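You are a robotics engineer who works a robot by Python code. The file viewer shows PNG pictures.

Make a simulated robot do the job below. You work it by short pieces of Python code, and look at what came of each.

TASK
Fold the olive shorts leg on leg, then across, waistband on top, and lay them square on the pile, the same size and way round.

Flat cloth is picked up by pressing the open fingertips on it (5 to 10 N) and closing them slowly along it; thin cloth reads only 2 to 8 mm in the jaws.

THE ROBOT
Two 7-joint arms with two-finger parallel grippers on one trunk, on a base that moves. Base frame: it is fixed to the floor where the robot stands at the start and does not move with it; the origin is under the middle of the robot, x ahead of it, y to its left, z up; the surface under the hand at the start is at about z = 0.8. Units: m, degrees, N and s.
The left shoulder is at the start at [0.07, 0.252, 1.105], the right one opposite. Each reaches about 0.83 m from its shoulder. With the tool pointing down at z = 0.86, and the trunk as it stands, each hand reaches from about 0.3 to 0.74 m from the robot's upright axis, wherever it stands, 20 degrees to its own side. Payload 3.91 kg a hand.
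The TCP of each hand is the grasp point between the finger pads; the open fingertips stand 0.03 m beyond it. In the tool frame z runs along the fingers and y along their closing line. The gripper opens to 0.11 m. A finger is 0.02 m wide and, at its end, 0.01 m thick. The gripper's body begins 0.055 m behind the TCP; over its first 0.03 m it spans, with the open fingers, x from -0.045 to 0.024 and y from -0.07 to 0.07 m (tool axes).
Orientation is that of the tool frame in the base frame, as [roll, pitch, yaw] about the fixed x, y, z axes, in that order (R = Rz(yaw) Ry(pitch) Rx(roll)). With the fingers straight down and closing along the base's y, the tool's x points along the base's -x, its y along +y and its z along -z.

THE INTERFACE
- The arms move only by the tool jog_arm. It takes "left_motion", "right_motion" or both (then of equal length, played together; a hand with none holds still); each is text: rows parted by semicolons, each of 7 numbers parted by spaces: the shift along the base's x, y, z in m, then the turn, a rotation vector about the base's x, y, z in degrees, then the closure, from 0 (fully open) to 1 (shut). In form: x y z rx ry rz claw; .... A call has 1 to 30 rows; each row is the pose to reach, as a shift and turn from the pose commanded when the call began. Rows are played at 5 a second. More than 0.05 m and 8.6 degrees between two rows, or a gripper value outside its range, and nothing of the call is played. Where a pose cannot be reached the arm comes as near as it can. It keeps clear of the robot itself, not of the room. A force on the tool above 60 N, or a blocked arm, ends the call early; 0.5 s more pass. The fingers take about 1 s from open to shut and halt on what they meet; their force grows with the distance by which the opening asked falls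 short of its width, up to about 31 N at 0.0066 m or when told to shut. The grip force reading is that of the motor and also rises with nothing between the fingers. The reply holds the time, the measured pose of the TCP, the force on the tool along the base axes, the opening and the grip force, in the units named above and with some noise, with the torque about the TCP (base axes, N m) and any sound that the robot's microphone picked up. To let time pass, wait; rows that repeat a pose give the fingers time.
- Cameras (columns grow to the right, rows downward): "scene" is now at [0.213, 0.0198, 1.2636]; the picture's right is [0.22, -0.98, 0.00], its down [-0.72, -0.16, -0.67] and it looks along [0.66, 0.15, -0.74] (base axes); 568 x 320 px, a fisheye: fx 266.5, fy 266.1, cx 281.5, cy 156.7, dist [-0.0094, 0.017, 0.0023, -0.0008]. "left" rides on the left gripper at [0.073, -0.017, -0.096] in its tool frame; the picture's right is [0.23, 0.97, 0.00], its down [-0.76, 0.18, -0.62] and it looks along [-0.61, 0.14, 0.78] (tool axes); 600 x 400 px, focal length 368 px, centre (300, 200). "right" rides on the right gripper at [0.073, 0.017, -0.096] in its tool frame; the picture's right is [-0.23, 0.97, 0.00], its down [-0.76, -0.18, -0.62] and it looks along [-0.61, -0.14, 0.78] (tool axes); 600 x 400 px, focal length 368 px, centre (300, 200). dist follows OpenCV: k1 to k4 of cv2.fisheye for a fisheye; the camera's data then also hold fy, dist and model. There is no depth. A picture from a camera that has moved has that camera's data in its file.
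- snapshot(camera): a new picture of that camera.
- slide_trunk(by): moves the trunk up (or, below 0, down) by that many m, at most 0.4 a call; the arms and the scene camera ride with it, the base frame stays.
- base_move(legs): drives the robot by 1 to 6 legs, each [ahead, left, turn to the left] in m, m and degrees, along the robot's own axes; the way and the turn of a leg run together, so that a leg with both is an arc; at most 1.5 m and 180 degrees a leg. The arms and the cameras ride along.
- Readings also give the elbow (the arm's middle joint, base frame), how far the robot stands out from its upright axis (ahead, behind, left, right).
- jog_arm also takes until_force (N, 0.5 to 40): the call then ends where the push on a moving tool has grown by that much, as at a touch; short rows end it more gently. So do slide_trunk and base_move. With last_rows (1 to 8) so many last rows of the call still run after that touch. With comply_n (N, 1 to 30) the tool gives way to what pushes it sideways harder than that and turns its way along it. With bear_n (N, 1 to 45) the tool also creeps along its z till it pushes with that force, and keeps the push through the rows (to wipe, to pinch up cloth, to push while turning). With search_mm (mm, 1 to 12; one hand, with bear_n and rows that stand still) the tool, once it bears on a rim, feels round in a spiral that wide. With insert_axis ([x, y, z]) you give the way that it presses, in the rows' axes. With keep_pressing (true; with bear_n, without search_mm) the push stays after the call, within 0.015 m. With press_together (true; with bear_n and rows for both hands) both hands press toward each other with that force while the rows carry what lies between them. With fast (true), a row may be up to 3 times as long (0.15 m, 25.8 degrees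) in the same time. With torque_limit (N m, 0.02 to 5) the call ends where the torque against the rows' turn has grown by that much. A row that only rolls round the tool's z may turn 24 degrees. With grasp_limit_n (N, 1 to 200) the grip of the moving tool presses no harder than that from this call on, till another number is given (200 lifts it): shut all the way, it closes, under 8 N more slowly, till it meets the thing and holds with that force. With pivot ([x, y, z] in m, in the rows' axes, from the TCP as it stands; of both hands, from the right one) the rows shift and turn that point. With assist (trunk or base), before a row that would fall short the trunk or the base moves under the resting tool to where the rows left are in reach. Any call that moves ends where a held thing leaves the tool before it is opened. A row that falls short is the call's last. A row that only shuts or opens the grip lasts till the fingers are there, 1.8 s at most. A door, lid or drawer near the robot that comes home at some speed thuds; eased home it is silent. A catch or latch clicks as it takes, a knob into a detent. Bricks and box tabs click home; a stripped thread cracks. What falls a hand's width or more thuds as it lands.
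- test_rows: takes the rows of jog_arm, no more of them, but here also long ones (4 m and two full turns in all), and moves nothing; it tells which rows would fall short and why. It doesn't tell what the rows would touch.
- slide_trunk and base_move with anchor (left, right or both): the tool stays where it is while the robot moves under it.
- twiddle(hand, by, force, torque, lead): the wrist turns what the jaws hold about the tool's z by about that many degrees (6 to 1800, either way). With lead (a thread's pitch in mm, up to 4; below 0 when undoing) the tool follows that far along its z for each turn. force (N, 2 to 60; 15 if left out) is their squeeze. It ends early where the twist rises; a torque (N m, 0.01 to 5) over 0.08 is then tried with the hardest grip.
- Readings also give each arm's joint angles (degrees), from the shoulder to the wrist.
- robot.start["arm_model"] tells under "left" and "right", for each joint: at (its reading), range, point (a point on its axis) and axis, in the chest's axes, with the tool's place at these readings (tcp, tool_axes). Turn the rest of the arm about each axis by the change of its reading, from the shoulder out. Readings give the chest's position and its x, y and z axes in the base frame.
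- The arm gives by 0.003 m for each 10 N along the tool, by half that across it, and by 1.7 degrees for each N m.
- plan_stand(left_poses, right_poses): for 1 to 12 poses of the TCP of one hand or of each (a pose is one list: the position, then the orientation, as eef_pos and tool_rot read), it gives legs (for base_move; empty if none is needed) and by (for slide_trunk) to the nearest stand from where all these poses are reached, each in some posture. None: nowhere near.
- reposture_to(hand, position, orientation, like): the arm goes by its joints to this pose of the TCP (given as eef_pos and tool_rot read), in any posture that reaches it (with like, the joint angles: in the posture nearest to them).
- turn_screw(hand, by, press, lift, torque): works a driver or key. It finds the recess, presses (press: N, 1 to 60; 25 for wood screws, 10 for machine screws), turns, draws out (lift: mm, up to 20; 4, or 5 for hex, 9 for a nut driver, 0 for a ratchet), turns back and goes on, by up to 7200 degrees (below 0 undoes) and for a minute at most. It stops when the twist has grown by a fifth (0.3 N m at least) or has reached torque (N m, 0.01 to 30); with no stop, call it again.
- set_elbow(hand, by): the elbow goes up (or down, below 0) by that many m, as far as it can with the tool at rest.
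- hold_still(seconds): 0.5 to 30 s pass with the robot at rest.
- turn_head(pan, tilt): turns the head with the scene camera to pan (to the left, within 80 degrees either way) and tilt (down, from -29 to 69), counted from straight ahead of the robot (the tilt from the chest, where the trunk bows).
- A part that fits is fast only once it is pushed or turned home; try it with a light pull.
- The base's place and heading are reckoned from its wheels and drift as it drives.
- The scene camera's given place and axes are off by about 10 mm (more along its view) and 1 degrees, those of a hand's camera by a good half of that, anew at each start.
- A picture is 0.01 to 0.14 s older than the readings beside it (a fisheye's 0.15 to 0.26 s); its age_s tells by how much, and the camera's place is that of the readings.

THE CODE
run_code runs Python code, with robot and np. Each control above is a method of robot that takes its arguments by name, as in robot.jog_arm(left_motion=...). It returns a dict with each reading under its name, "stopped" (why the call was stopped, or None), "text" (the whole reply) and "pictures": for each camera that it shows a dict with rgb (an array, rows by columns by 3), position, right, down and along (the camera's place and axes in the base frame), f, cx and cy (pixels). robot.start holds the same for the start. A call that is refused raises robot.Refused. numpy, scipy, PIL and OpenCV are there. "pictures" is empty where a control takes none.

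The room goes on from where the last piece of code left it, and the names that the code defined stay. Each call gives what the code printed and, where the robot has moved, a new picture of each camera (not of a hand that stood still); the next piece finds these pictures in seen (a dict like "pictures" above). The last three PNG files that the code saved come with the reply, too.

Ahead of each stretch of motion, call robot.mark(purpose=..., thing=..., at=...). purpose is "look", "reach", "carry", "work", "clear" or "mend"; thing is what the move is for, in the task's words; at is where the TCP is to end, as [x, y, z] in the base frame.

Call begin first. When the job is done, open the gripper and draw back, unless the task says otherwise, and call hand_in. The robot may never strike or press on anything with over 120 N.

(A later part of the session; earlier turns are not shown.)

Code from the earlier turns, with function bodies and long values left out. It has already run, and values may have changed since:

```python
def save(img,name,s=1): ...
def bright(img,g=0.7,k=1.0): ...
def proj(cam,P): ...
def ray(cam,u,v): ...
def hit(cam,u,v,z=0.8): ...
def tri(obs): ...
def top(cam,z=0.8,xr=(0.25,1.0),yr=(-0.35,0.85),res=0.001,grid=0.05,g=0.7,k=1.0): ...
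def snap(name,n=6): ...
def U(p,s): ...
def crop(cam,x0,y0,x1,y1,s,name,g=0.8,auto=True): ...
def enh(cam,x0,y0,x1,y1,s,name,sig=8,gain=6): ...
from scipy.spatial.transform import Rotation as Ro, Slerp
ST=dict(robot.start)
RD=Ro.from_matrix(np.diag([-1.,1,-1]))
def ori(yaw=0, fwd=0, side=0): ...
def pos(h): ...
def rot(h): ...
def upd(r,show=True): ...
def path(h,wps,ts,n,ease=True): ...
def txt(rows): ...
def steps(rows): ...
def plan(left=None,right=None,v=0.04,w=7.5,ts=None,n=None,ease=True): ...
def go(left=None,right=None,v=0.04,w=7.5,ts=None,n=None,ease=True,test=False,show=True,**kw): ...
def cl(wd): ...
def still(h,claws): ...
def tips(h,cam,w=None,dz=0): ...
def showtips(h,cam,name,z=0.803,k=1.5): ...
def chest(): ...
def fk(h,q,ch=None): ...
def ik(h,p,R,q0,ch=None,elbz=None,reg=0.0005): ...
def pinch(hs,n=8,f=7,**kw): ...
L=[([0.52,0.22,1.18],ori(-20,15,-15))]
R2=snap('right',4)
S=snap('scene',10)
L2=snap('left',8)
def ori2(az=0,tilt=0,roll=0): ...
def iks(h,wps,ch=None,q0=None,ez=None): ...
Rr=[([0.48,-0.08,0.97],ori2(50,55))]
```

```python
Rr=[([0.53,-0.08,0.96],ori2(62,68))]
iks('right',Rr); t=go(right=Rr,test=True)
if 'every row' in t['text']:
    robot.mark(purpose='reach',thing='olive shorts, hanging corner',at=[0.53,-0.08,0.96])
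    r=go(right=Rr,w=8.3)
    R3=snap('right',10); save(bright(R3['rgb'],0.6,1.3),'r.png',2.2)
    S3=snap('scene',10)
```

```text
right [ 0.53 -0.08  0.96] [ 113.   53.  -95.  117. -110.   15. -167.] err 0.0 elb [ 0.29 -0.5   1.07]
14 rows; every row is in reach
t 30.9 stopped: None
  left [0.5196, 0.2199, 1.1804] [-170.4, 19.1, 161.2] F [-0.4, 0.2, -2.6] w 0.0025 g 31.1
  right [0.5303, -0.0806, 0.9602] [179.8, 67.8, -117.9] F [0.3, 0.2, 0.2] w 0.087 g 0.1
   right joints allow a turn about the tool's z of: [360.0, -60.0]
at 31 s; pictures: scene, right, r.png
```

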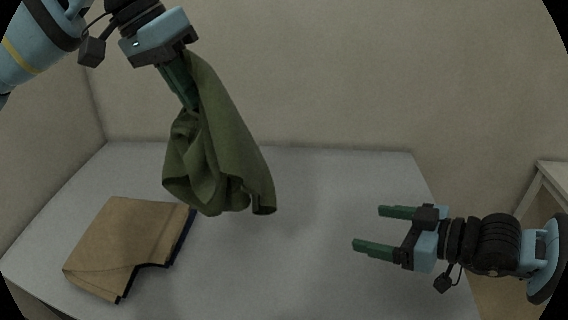

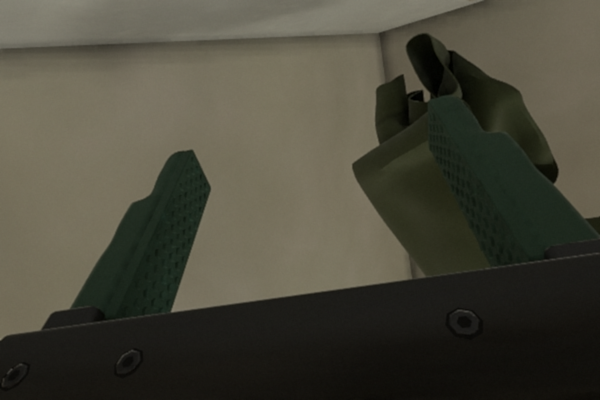

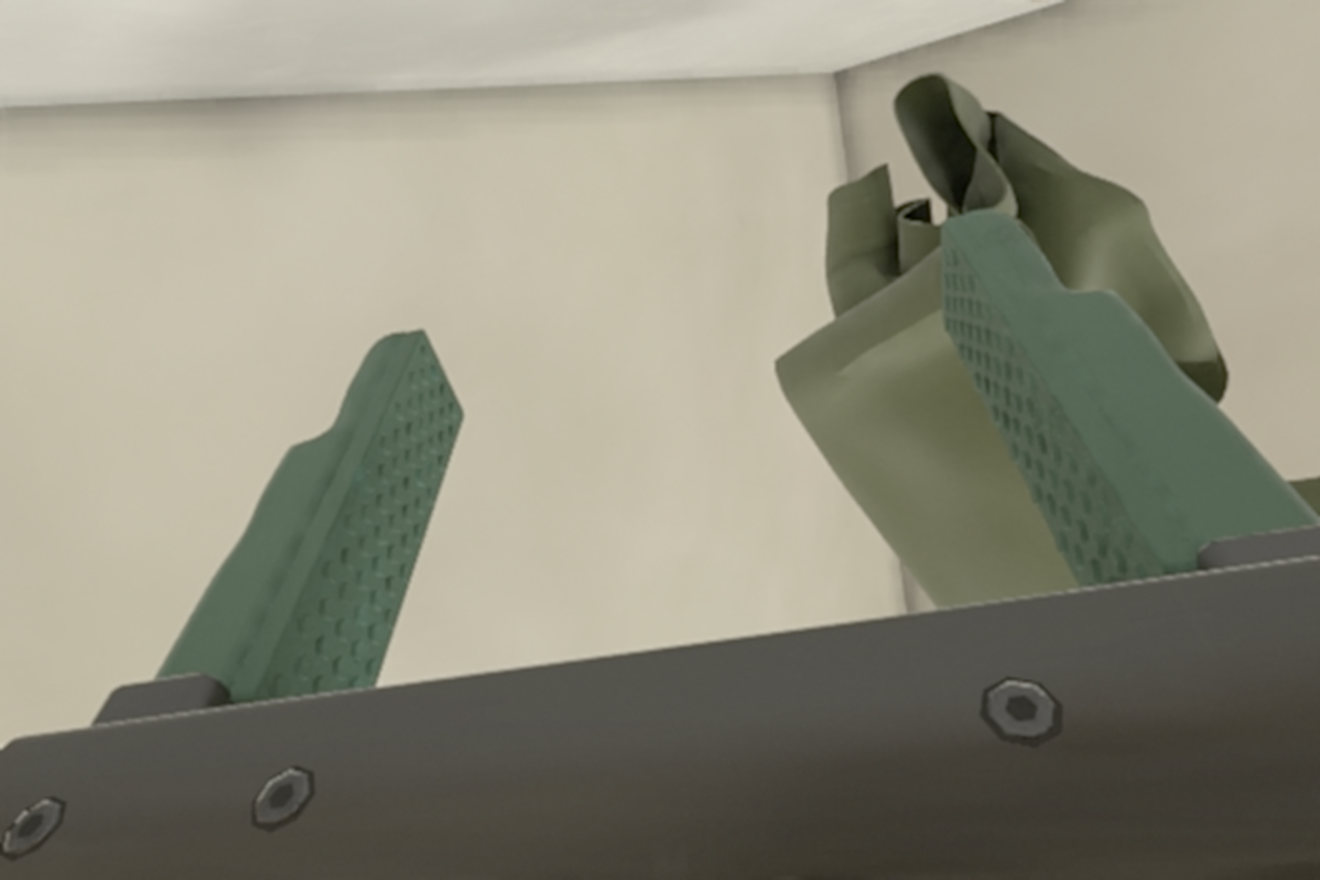

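```python
R3=snap('right',20); S3=snap('scene',20)
crop(R3,340,20,580,230,5,'a.png',g=0.55)
crop(S3,190,140,290,225,11,'b.png',g=0.5)
def epi(camA,u,v,camB,ds):
    return [(round(d,3),(camA['position']+d*ray(camA,u,v)).round(3),proj(camB,camA['position']+d*ray(camA,u,v)).round(1)) for d in ds]
for n,p in(('corner',(887,165)),('band outer',(829,190)),('loop low',(930,74)),('near corner',(777,365)),('small',(928,200)),('o2?',(995,112))):
    print(n); [print('  ',e) for e in epi(R3,*U(p,2.2),S3,[0.25,0.3,0.35,0.4,0.45,0.5])]
```

```text
corner
   (0.25, array([0.537, 0.062, 0.93 ]), array([298.9, 230. ]))
   (0.3, array([0.552, 0.11 , 0.93 ]), array([274.7, 219.7]))
   (0.35, array([0.568, 0.157, 0.93 ]), array([252.4, 209.8]))
   (0.4, array([0.583, 0.205, 0.931]), array([232. , 200.5]))
   (0.45, array([0.598, 0.253, 0.931]), array([213.7, 191.8]))
   (0.5, array([0.613, 0.3  , 0.931]), array([197.3, 183.7]))
band outer
   (0.25, array([0.553, 0.057, 0.933]), array([303.6, 222.9]))
   (0.3, array([0.571, 0.103, 0.934]), array([280.6, 211.7]))
   (0.35, array([0.59 , 0.15 , 0.935]), array([259.5, 201.2]))
   (0.4, array([0.608, 0.196, 0.936]), array([240.3, 191.3]))
   (0.45, array([0.626, 0.243, 0.937]), array([222.9, 182.2]))
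   (0.5, array([0.645, 0.289, 0.937]), array([207.4, 173.8]))
loop low
   (0.25, array([0.523, 0.065, 0.909]), array([295.3, 242.8]))
   (0.3, array([0.536, 0.114, 0.905]), array([270.8, 234.6]))
   (0.35, array([0.548, 0.162, 0.902]), array([248.3, 226.6]))
   (0.4, array([0.561, 0.21 , 0.898]), array([227.9, 219. ]))
   (0.45, array([0.573, 0.258, 0.894]), array([209.4, 211.8]))
   (0.5, array([0.586, 0.307, 0.89 ]), array([192.9, 205.1]))
near corner
   (0.25, array([0.572, 0.042, 0.98 ]), array([315.1, 197.8]))
   (0.3, array([0.594, 0.086, 0.991]), array([292.9, 182. ]))
   (0.35, array([0.616, 0.129, 1.001]), array([272.2, 167.3]))
   (0.4, array([0.639, 0.173, 1.011]), array([253.2, 153.7]))
   (0.45, array([0.661, 0.217, 1.021]), array([236. , 141.2]))
   (0.5, array([0.683, 0.26 , 1.031]), array([220.6, 130. ]))
small
   (0.25, array([0.528, 0.065, 0.942]), array([296.8, 229.3]))
   (0.3, array([0.541, 0.113, 0.944]), array([271.4, 218.4]))
   (0.35, array([0.554, 0.161, 0.947]), array([247.8, 207.9]))
   (0.4, array([0.568, 0.209, 0.949]), array([226.2, 197.9]))
   (0.45, array([0.581, 0.257, 0.952]), array([206.7, 188.6]))
   (0.5, array([0.594, 0.305, 0.954]), array([189.3, 180. ]))
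o2?
   (0.25, array([0.509, 0.069, 0.923]), array([291.7, 244. ]))
   (0.3, array([0.518, 0.118, 0.922]), array([265.5, 235.5]))
   (0.35, array([0.528, 0.167, 0.92 ]), array([241.2, 227.1]))
   (0.4, array([0.538, 0.217, 0.919]), array([219., 219.]))
   (0.45, array([0.547, 0.266, 0.918]), array([199. , 211.3]))
   (0.5, array([0.557, 0.315, 0.916]), array([181. , 204.1]))
at 31 s; pictures: a.png, b.png
```

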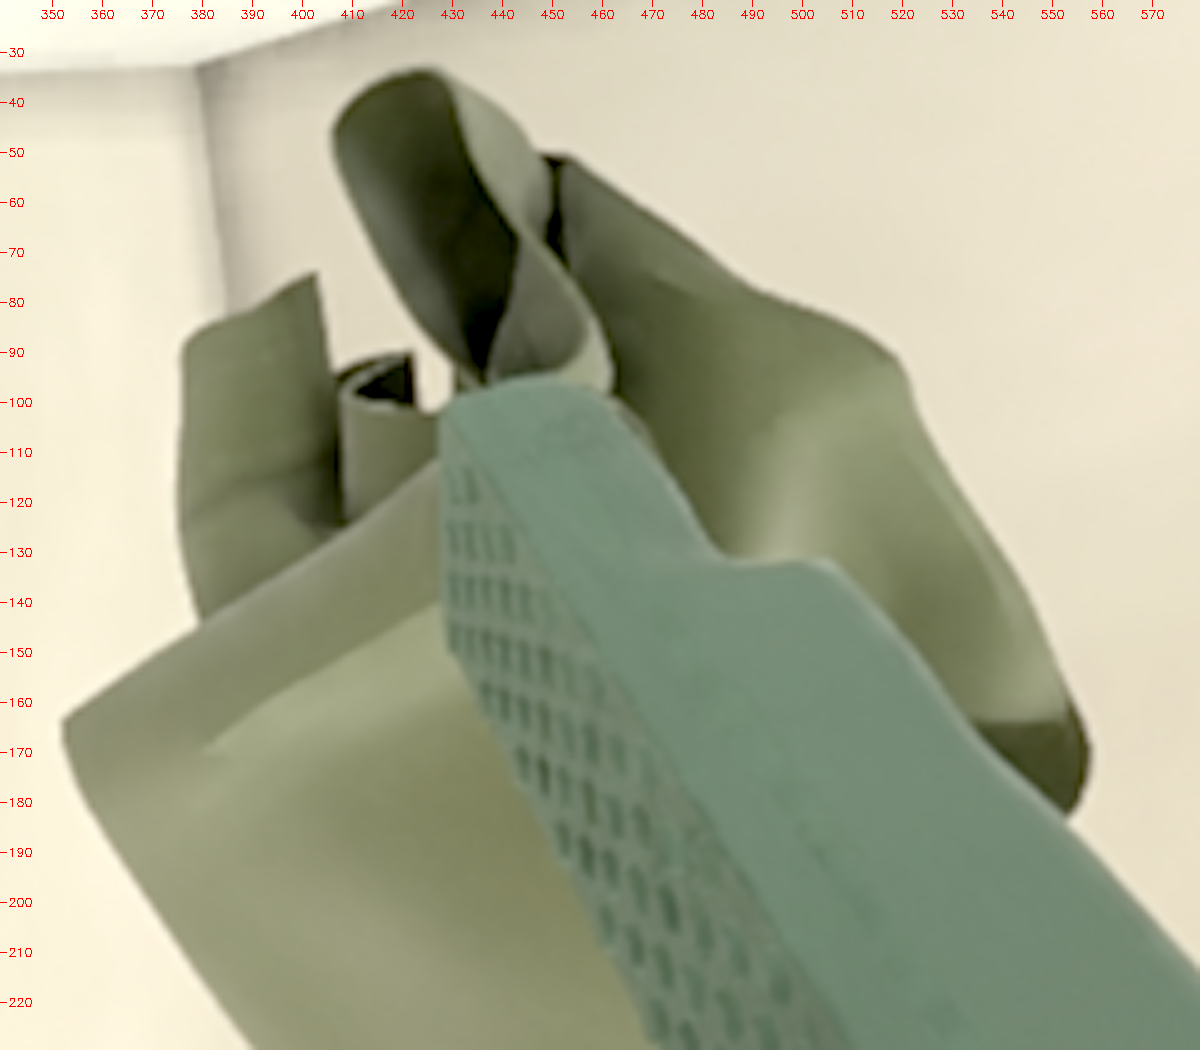

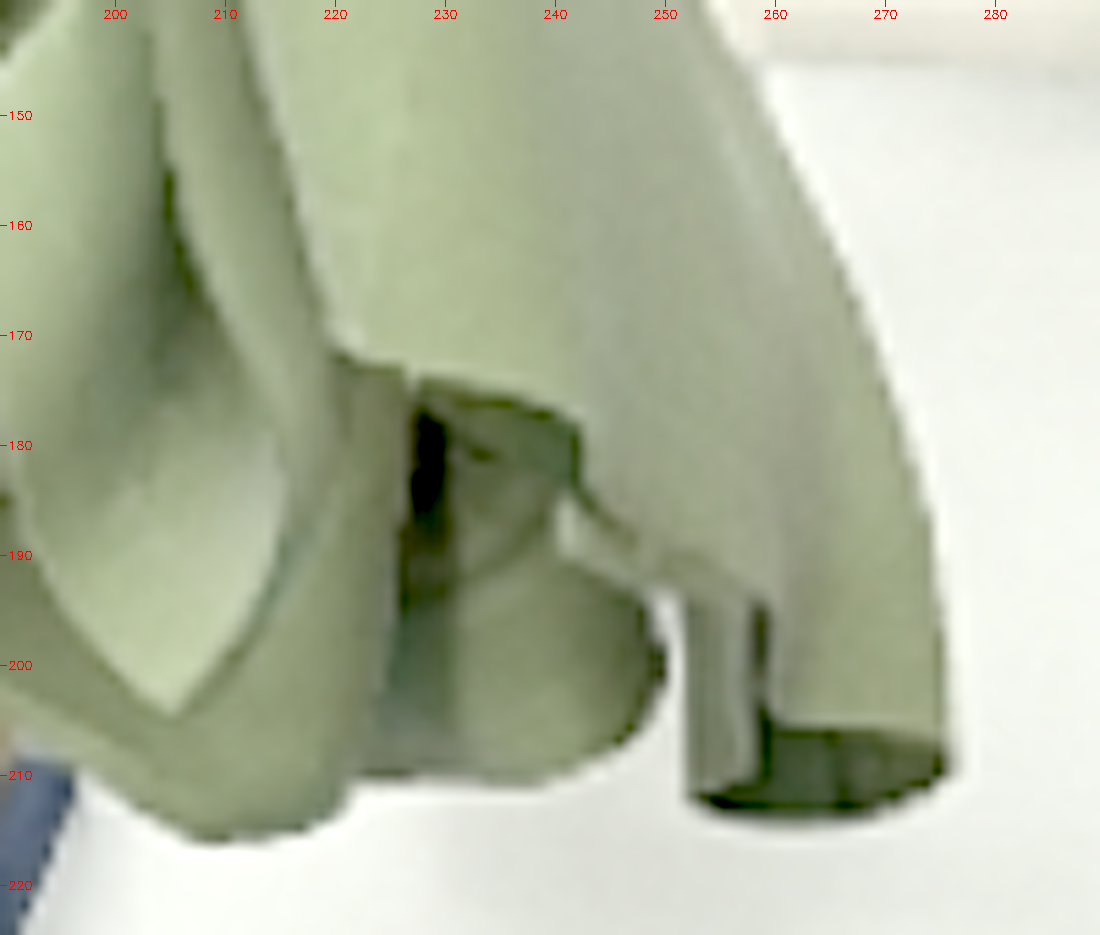

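```python
L=[([0.54,0.21,1.19],ori(-70,10,-20)),([0.56,0.20,1.20],ori(-125,3,-22))]
iks('left',L); t=go(left=L,test=True)
if 'every row' in t['text']:
    robot.mark(purpose='work',thing='olive shorts, turn the waistband corner to the right hand',at=[0.56,0.20,1.20])
    r=go(left=L,w=8)
    R4=snap('right',12); save(bright(R4['rgb'],0.6,1.3),'r.png',2.2)
    S4=snap('scene',12); crop(S4,140,30,340,240,5,'a.png',g=0.6)
```

```text
left [0.54 0.21 1.19] [143.  43. -79.  86. 112. -96. -19.] err 0.0 elb [0.31 0.46 1.21]
left [0.56 0.2  1.2 ] [ 140.   35.  -73.   72.  113. -104.  -77.] err 0.0 elb [0.34 0.42 1.21]
18 rows; every row is in reach
t 35.2 stopped: None
  left [0.56, 0.1994, 1.1999] [164.2, 16.3, 52.6] F [-0.2, 0.0, -2.5] w 0.0025 g 30.7
  right [0.5302, -0.0808, 0.96] [179.6, 67.7, -118.2] F [0.7, 0.5, 0.1] w 0.087 g 0.1
   left joints allow a turn about the tool's z of: [90.0, -260.0]
at 40 s; pictures: scene, left, r.png, a.png
```

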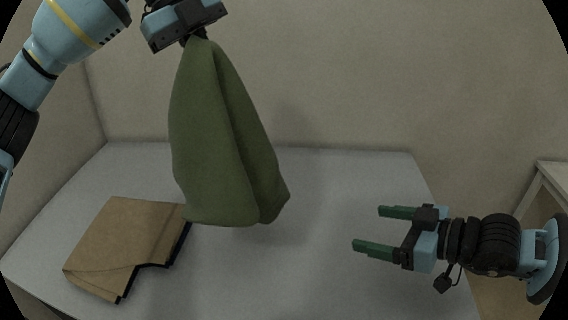

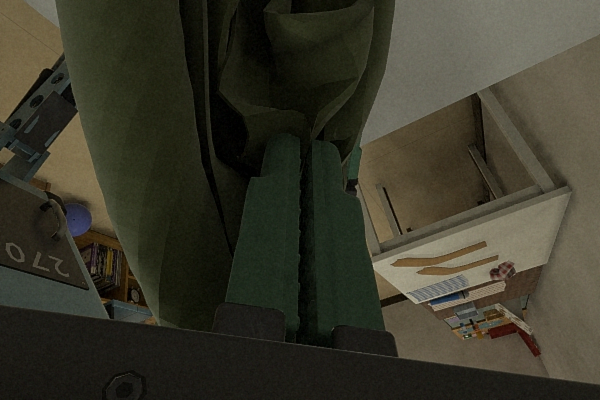

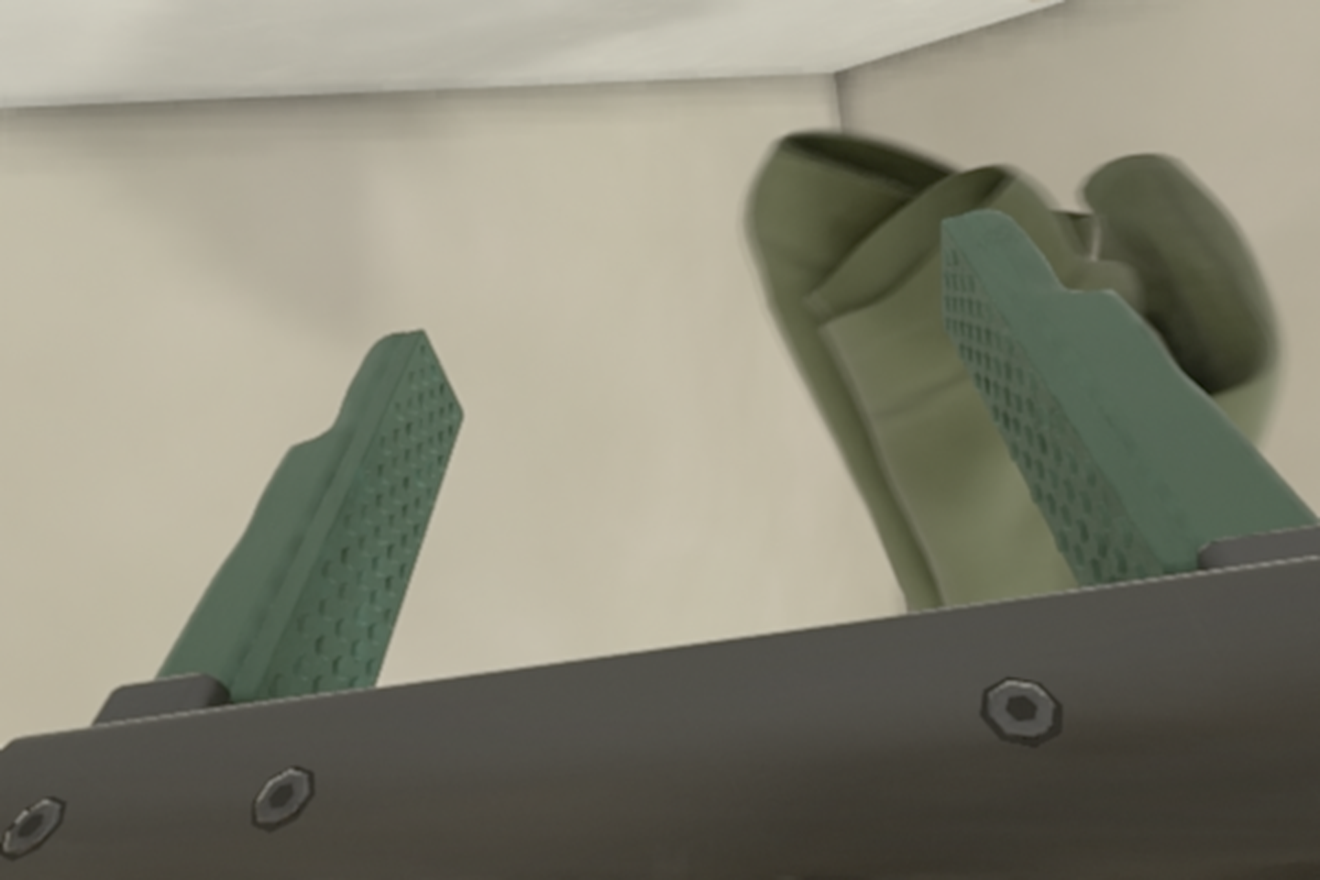

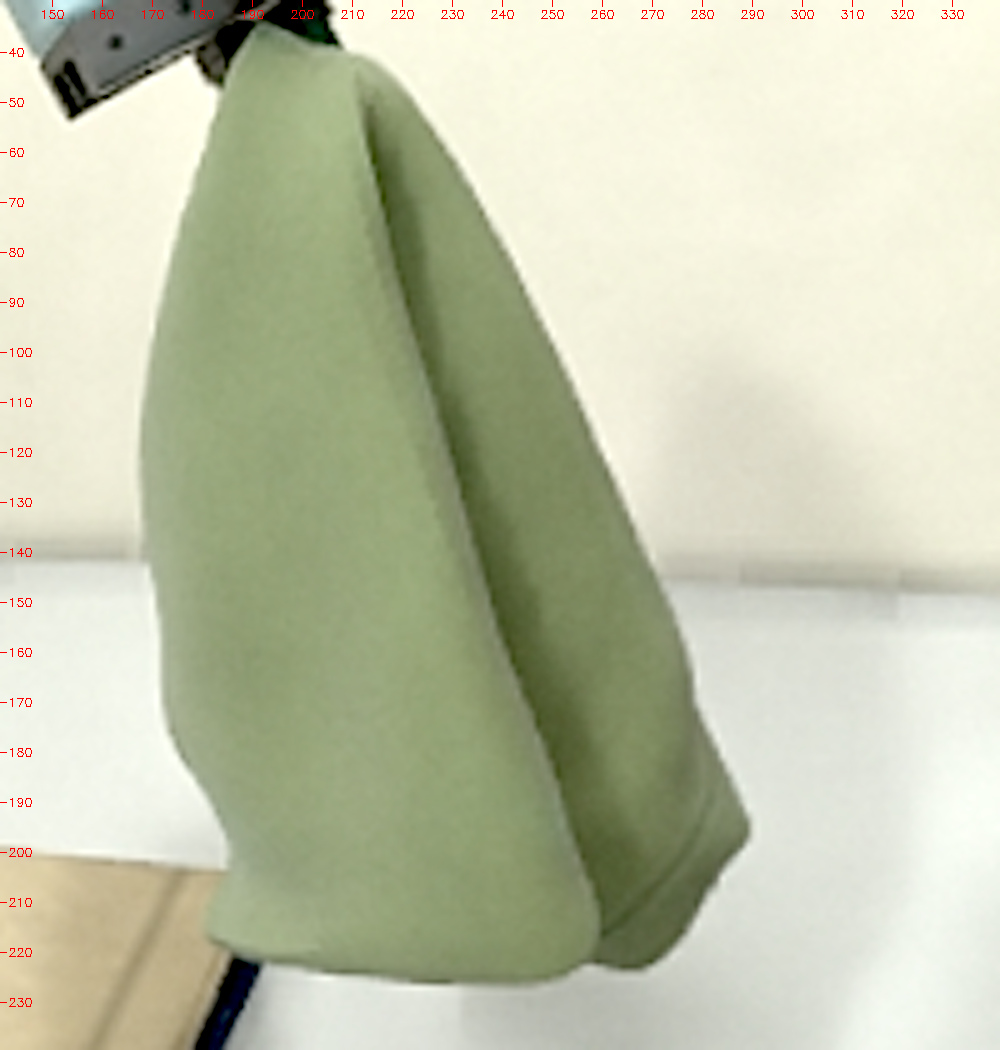

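```python
R4=snap('right',10); crop(R4,330,30,600,290,4.4,'b.png',g=0.55)
S4=snap('scene',12); crop(S4,200,130,310,240,9,'a.png',g=0.6)
for n,p in(('cornerA',(820,325)),('foldB',(805,298)),('low',(785,140)),('outer',(745,215))):
    print(n); [print('  ',e) for e in epi(R4,*U(p,2.2),S4,[0.25,0.28,0.31,0.34,0.37,0.4,0.43])]
```

```text
cornerA
   (0.25, array([0.56 , 0.05 , 0.971]), array([309.2, 206.1]))
   (0.28, array([0.571, 0.077, 0.976]), array([295.1, 197.3]))
   (0.31, array([0.583, 0.104, 0.981]), array([281.5, 188.8]))
   (0.34, array([0.595, 0.131, 0.986]), array([268.5, 180.5]))
   (0.37, array([0.607, 0.158, 0.991]), array([256.1, 172.6]))
   (0.4, array([0.619, 0.186, 0.996]), array([244.4, 165.1]))
   (0.43, array([0.63 , 0.213, 1.001]), array([233.4, 157.9]))
foldB
   (0.25, array([0.563, 0.05 , 0.962]), array([309.2, 208.4]))
   (0.28, array([0.575, 0.077, 0.966]), array([295.3, 200. ]))
   (0.31, array([0.587, 0.104, 0.97 ]), array([282. , 191.9]))
   (0.34, array([0.6  , 0.131, 0.974]), array([269.3, 184. ]))
   (0.37, array([0.612, 0.158, 0.978]), array([257.3, 176.5]))
   (0.4, array([0.624, 0.185, 0.982]), array([245.9, 169.4]))
   (0.43, array([0.636, 0.213, 0.986]), array([235.2, 162.6]))
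low
   (0.25, array([0.562, 0.052, 0.917]), array([306.1, 225.8]))
   (0.28, array([0.574, 0.08 , 0.916]), array([292.9, 219.6]))
   (0.31, array([0.586, 0.107, 0.914]), array([280.3, 213.6]))
   (0.34, array([0.598, 0.135, 0.913]), array([268.4, 207.8]))
   (0.37, array([0.61 , 0.162, 0.911]), array([257.2, 202.2]))
   (0.4, array([0.623, 0.189, 0.91 ]), array([246.6, 196.9]))
   (0.43, array([0.635, 0.217, 0.908]), array([236.7, 191.9]))
outer
   (0.25, array([0.576, 0.046, 0.935]), array([311.2, 214.5]))
   (0.28, array([0.589, 0.073, 0.936]), array([298.3, 207.2]))
   (0.31, array([0.603, 0.099, 0.936]), array([286.1, 200.2]))
   (0.34, array([0.617, 0.126, 0.937]), array([274.5, 193.5]))
   (0.37, array([0.631, 0.153, 0.938]), array([263.6, 187.1]))
   (0.4, array([0.644, 0.179, 0.938]), array([253.3, 181. ]))
   (0.43, array([0.658, 0.206, 0.939]), array([243.6, 175.2]))
at 40 s; pictures: b.png, a.png
```

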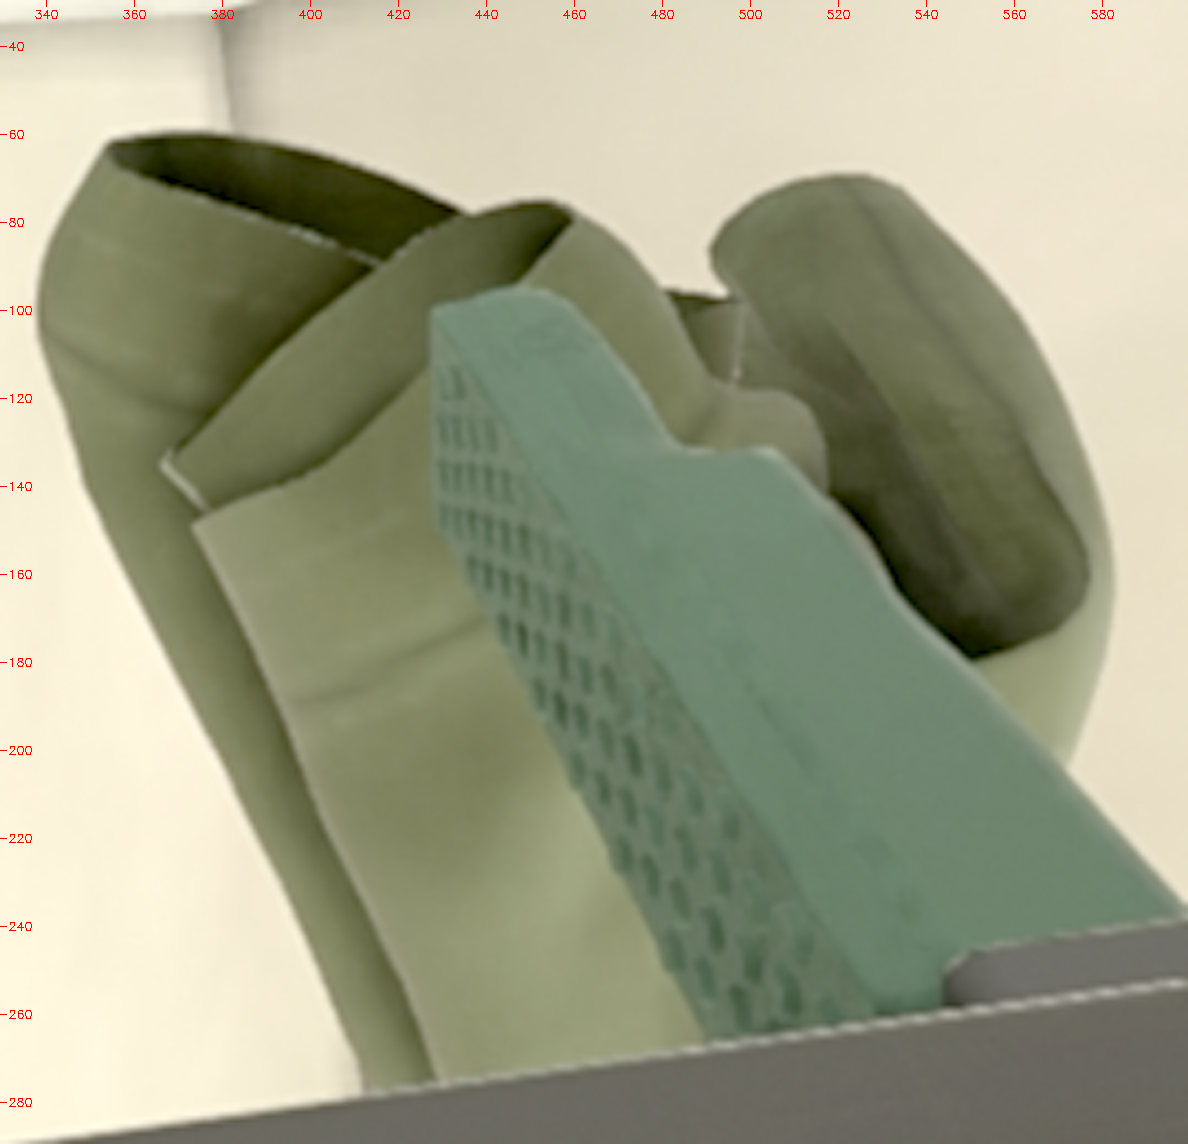

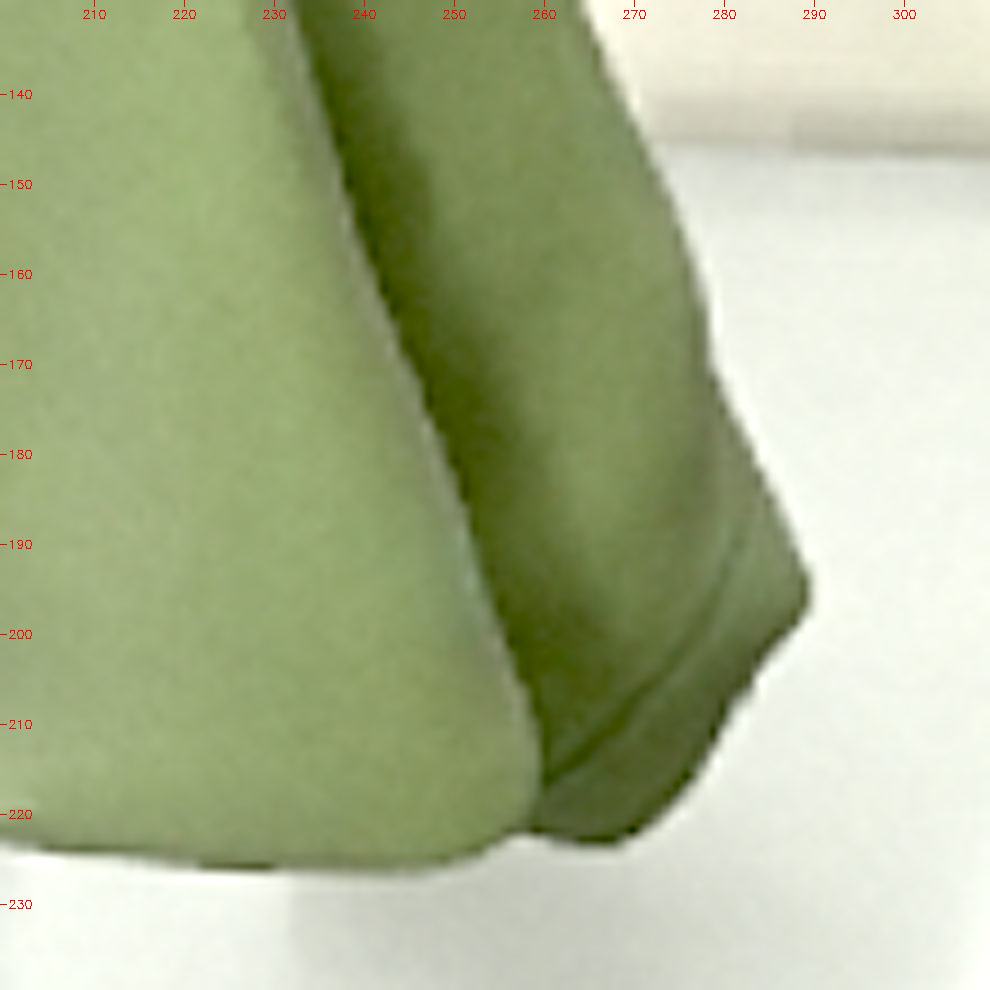

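```python
print('A',tri([(R4,373,147),(S4,289.5,196)])); print('low',tri([(R4,458,78),(S4,266,223.5)])); print('band',tri([(R4,395,189),(S4,282.5,179)]))
L=[([0.58,0.20,1.21],ori(-162,0,-20))]
Rr=[([0.52,-0.04,0.965],ori2(88,68),cl(0.06))]
iks('left',L); iks('right',Rr); t=go(left=L,right=Rr,test=True)
if 'every row' in t['text']:
    robot.mark(purpose='reach',thing='olive shorts, waistband corner',at=[0.52,-0.04,0.965])
    r=go(left=L,right=Rr,w=4.5)
    print(ST['right_joint angles'])
```

```text
A (array([0.57399738, 0.08678874, 0.97642967]), [array([ 1.2, -1.4]), array([ 0.4, -0.6])])
low (array([0.52066867, 0.11900718, 0.9440471 ]), [array([-5.7,  6. ]), array([-1. ,  2.9])])
band (array([0.56755582, 0.09886128, 1.0157983 ]), [array([-0.,  0.]), array([-0.,  0.])])
left [0.58 0.2  1.21] [ 140.   29.  -71.   60.  110. -111. -119.] err 0.0 elb [0.35 0.39 1.22]
right [ 0.52  -0.04   0.965] [ 146.   30. -141.  102. -140.  -33. -127.] err 0.0 elb [ 0.35 -0.4   1.22]
7 rows; every row is in reach
t 43.2 stopped: None
  left [0.5807, 0.2007, 1.2099] [160.7, 6.2, 17.0] F [-0.3, 0.1, -2.6] w 0.0025 g 31.5
  right [0.5197, -0.0395, 0.9646] [-179.9, 68.1, -91.9] F [0.1, 0.1, 0.0] w 0.059 g 0.1
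   left joints allow a turn about the tool's z of: [50.0, -310.0] | right joints allow a turn about the tool's z of: [300.0, -60.0]
[147.3, 28.4, -143.0, 101.9, -136.4, -34.3, -130.0]
at 43 s; pictures: scene, right, left
```

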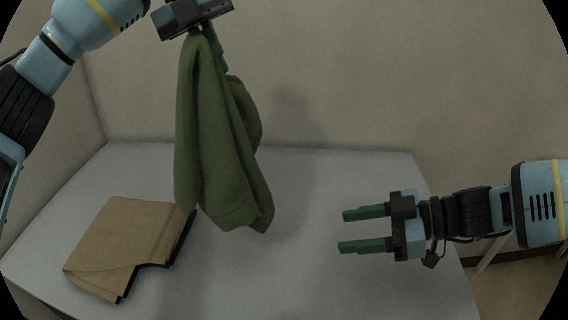

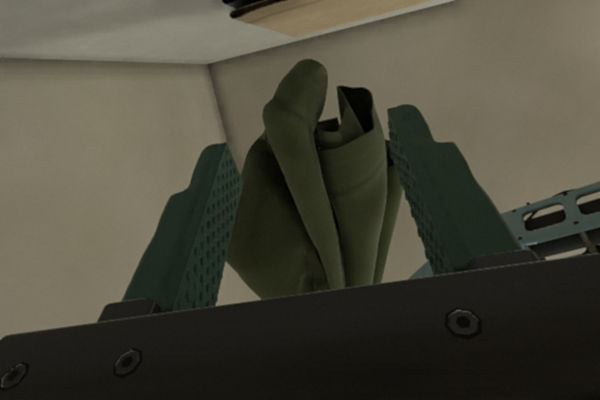

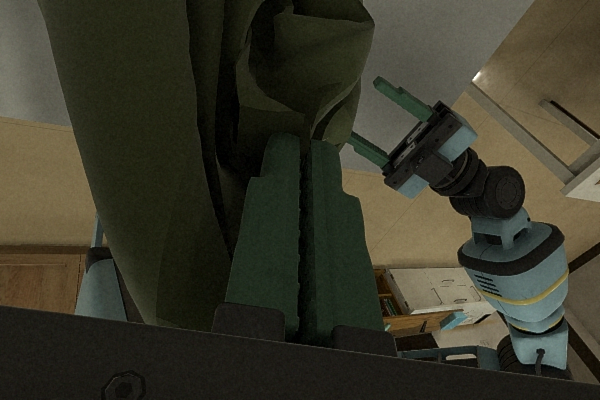

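```python
R5=snap('right',10); save(bright(R5['rgb'],0.55,1.3),'r.png',2.2)
S5=snap('scene',12); crop(S5,160,100,360,260,6,'a.png',g=0.6)
```

```text
at 44 s; pictures: r.png, a.png
```

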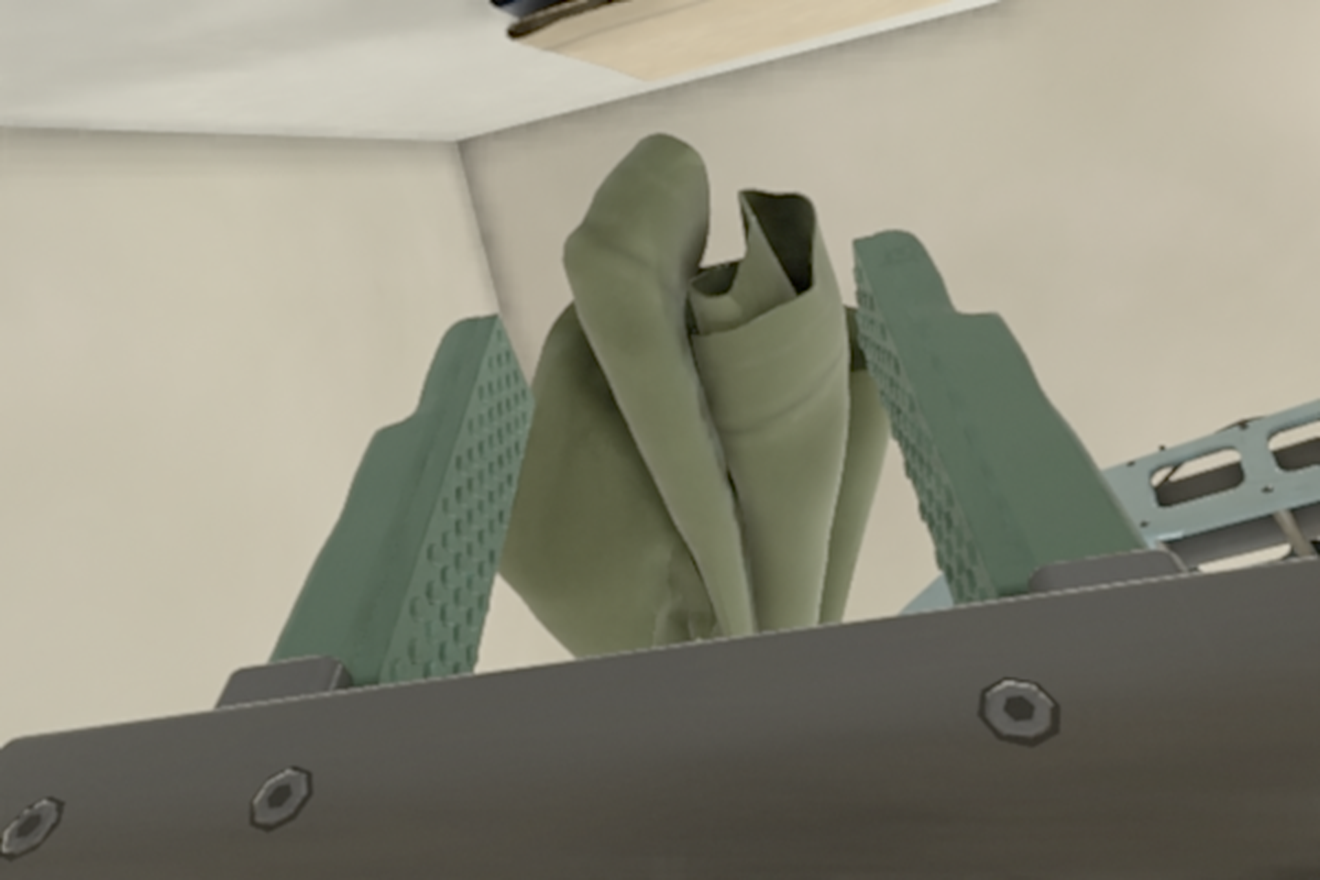

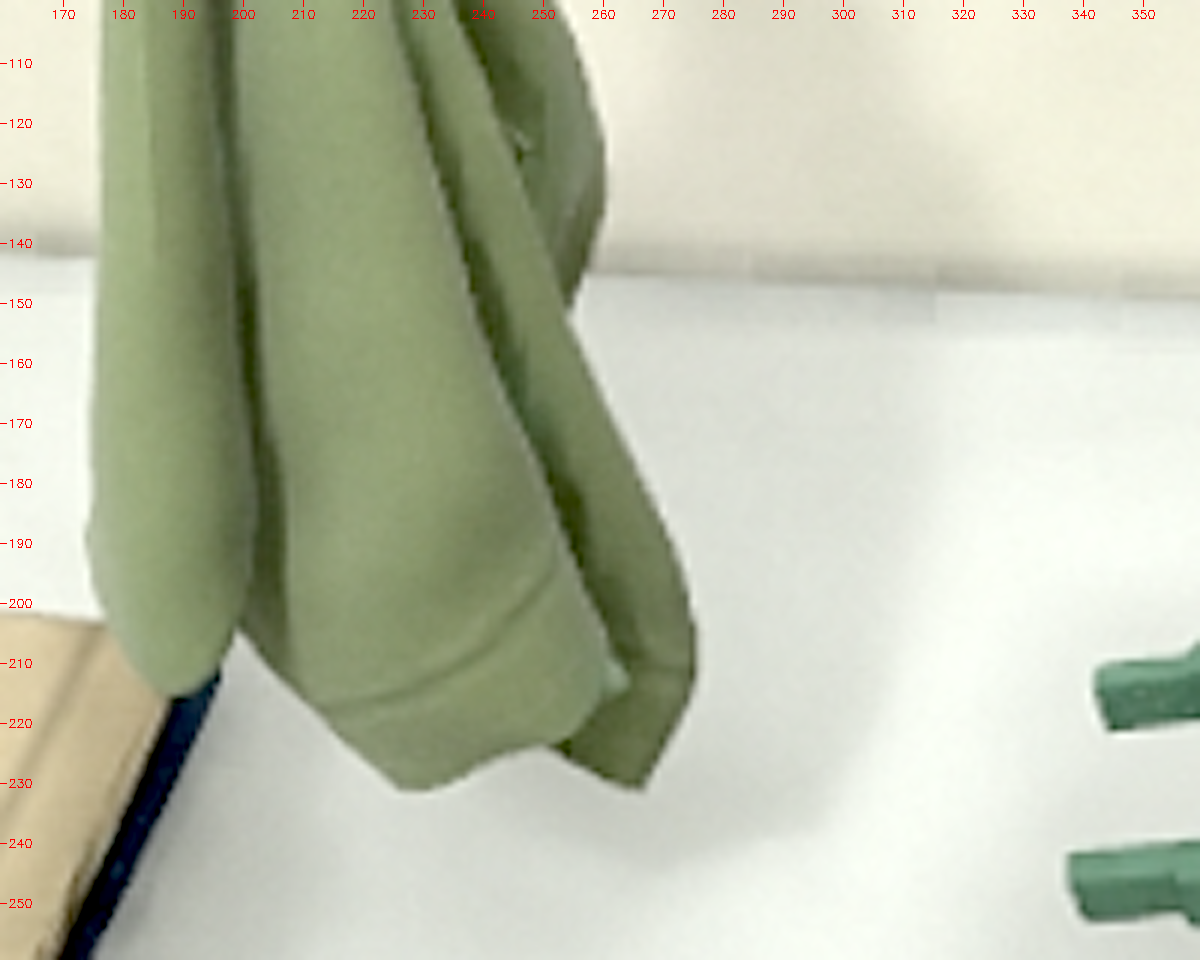

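```python
R5=snap('right',10); S5=snap('scene',12)
crop(R5,230,40,420,230,6,'a.png',g=0.55)
print('low',tri([(R5,*U((660,135),2.2)),(S5,266,231.5)]))
print('band',tri([(R5,*U((600,258),2.2)),(S5,275,211)]))
print('A',tri([(R5,*U((693,338),2.2)),(S5,260,217)]))
print('A low',tri([(R5,*U((805,195),2.2)),(S5,228,231.5)]))
for n,p in(('Llobe',(565,245)),('Rlobe',(709,200)),('otherlow',(742,190))):
    print(n); [print('  ',e) for e in epi(R5,*U(p,2.2),S5,[0.25,0.28,0.31,0.34,0.37])]
print(R5['position'])
```

```text
low (array([0.53100457, 0.12204835, 0.91344632]), [array([-3.,  4.]), array([-0.4,  1.8])])
band (array([0.55638016, 0.11095127, 0.94638877]), [array([-2. ,  2.9]), array([-0.5,  1.3])])
A (array([0.52505495, 0.12458944, 0.97321464]), [array([ 6.7, -8.4]), array([ 1.8, -4.5])])
A low (array([0.48752232, 0.17589501, 0.94370185]), [array([-4.1,  4.8]), array([-0.5,  2.9])])
Llobe
   (0.25, array([0.559, 0.088, 0.938]), array([287.5, 216.5]))
   (0.28, array([0.566, 0.117, 0.938]), array([272.9, 211.1]))
   (0.31, array([0.574, 0.146, 0.939]), array([259. , 205.9]))
   (0.34, array([0.581, 0.175, 0.94 ]), array([245.7, 200.7]))
   (0.37, array([0.588, 0.204, 0.94 ]), array([233.1, 195.7]))
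Rlobe
   (0.25, array([0.515, 0.094, 0.934]), array([278.2, 235.1]))
   (0.28, array([0.517, 0.124, 0.934]), array([261.7, 231.2]))
   (0.31, array([0.519, 0.154, 0.935]), array([245.8, 227.3]))
   (0.34, array([0.521, 0.184, 0.935]), array([230.5, 223.3]))
   (0.37, array([0.523, 0.214, 0.935]), array([216. , 219.3]))
otherlow
   (0.25, array([0.505, 0.095, 0.934]), array([276.6, 239.6]))
   (0.28, array([0.506, 0.125, 0.934]), array([259.7, 236.2]))
   (0.31, array([0.506, 0.155, 0.934]), array([243.3, 232.6]))
   (0.34, array([0.507, 0.185, 0.934]), array([227.6, 228.9]))
   (0.37, array([0.508, 0.215, 0.934]), array([212.6, 225.3]))
[ 0.4989 -0.1551  0.9333]
at 44 s; pictures: a.png
```

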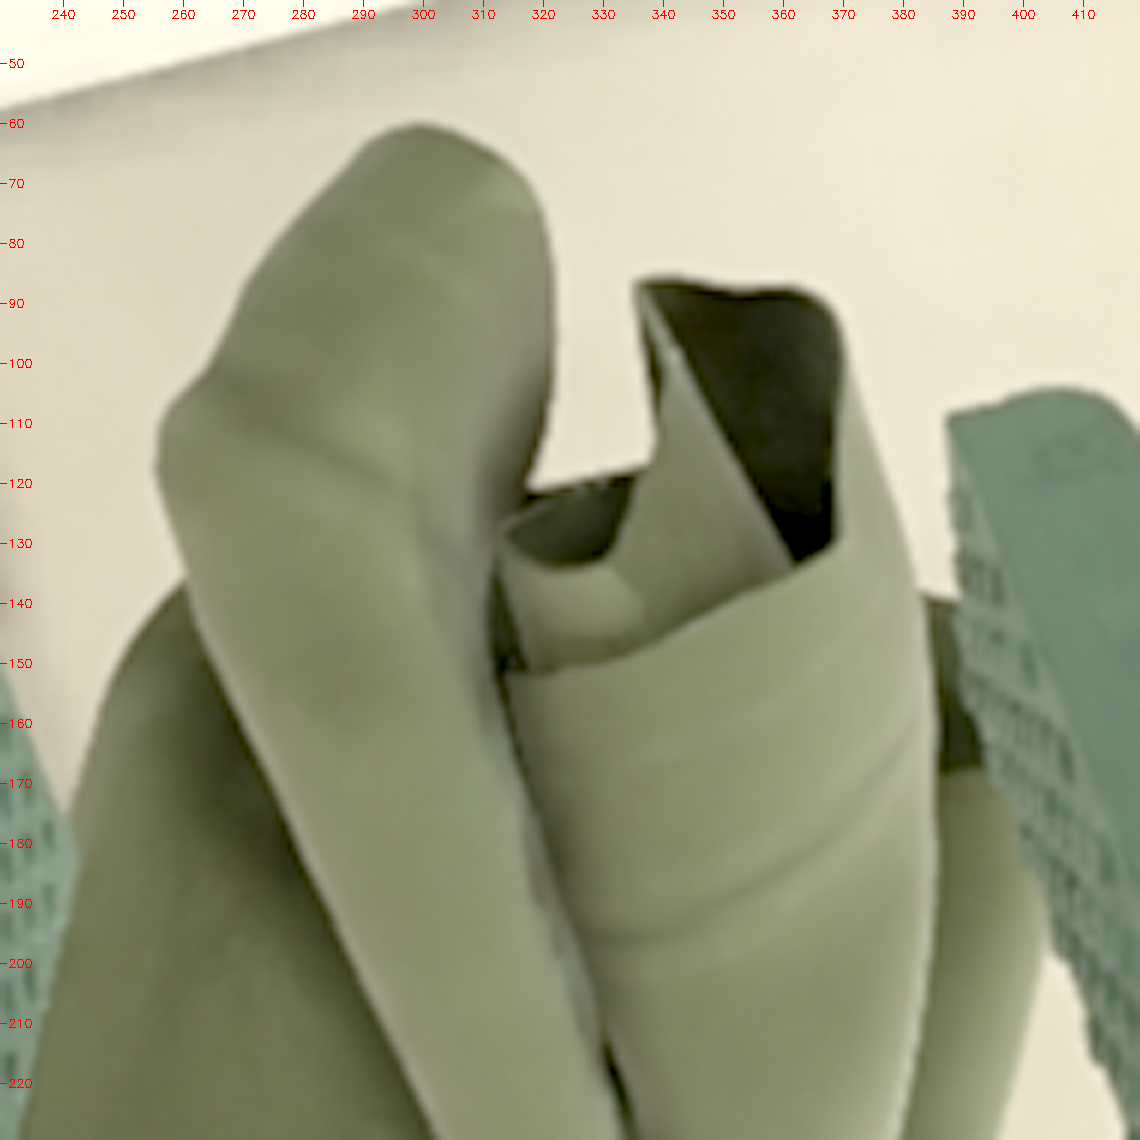

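```python
robot.mark(purpose='reach',thing='olive shorts, waistband',at=[0.539,0.112,0.938])
Rr=[([0.537,0.05,0.946],ori2(88,68),cl(0.066)),([0.539,0.112,0.938],ori2(88,68),cl(0.066))]
r=go(right=Rr,v=0.03)
R6=snap('right',2); save(bright(R6['rgb'],0.55,1.5),'r.png',2)
S6=snap('scene',4); crop(S6,160,100,360,260,6,'a.png',g=0.6)
```

```text
t 46.1 stopped: None
  left [0.5807, 0.2007, 1.2098] [160.7, 6.2, 17.0] F [-0.2, 0.1, -2.7] w 0.0025 g 31.3
  right [0.5392, 0.1123, 0.9383] [179.9, 68.1, -91.9] F [0.2, 0.3, 0.1] w 0.066 g 0.1
   right joints allow a turn about the tool's z of: [310.0, -60.0]
at 47 s; pictures: scene, right, r.png, a.png
```

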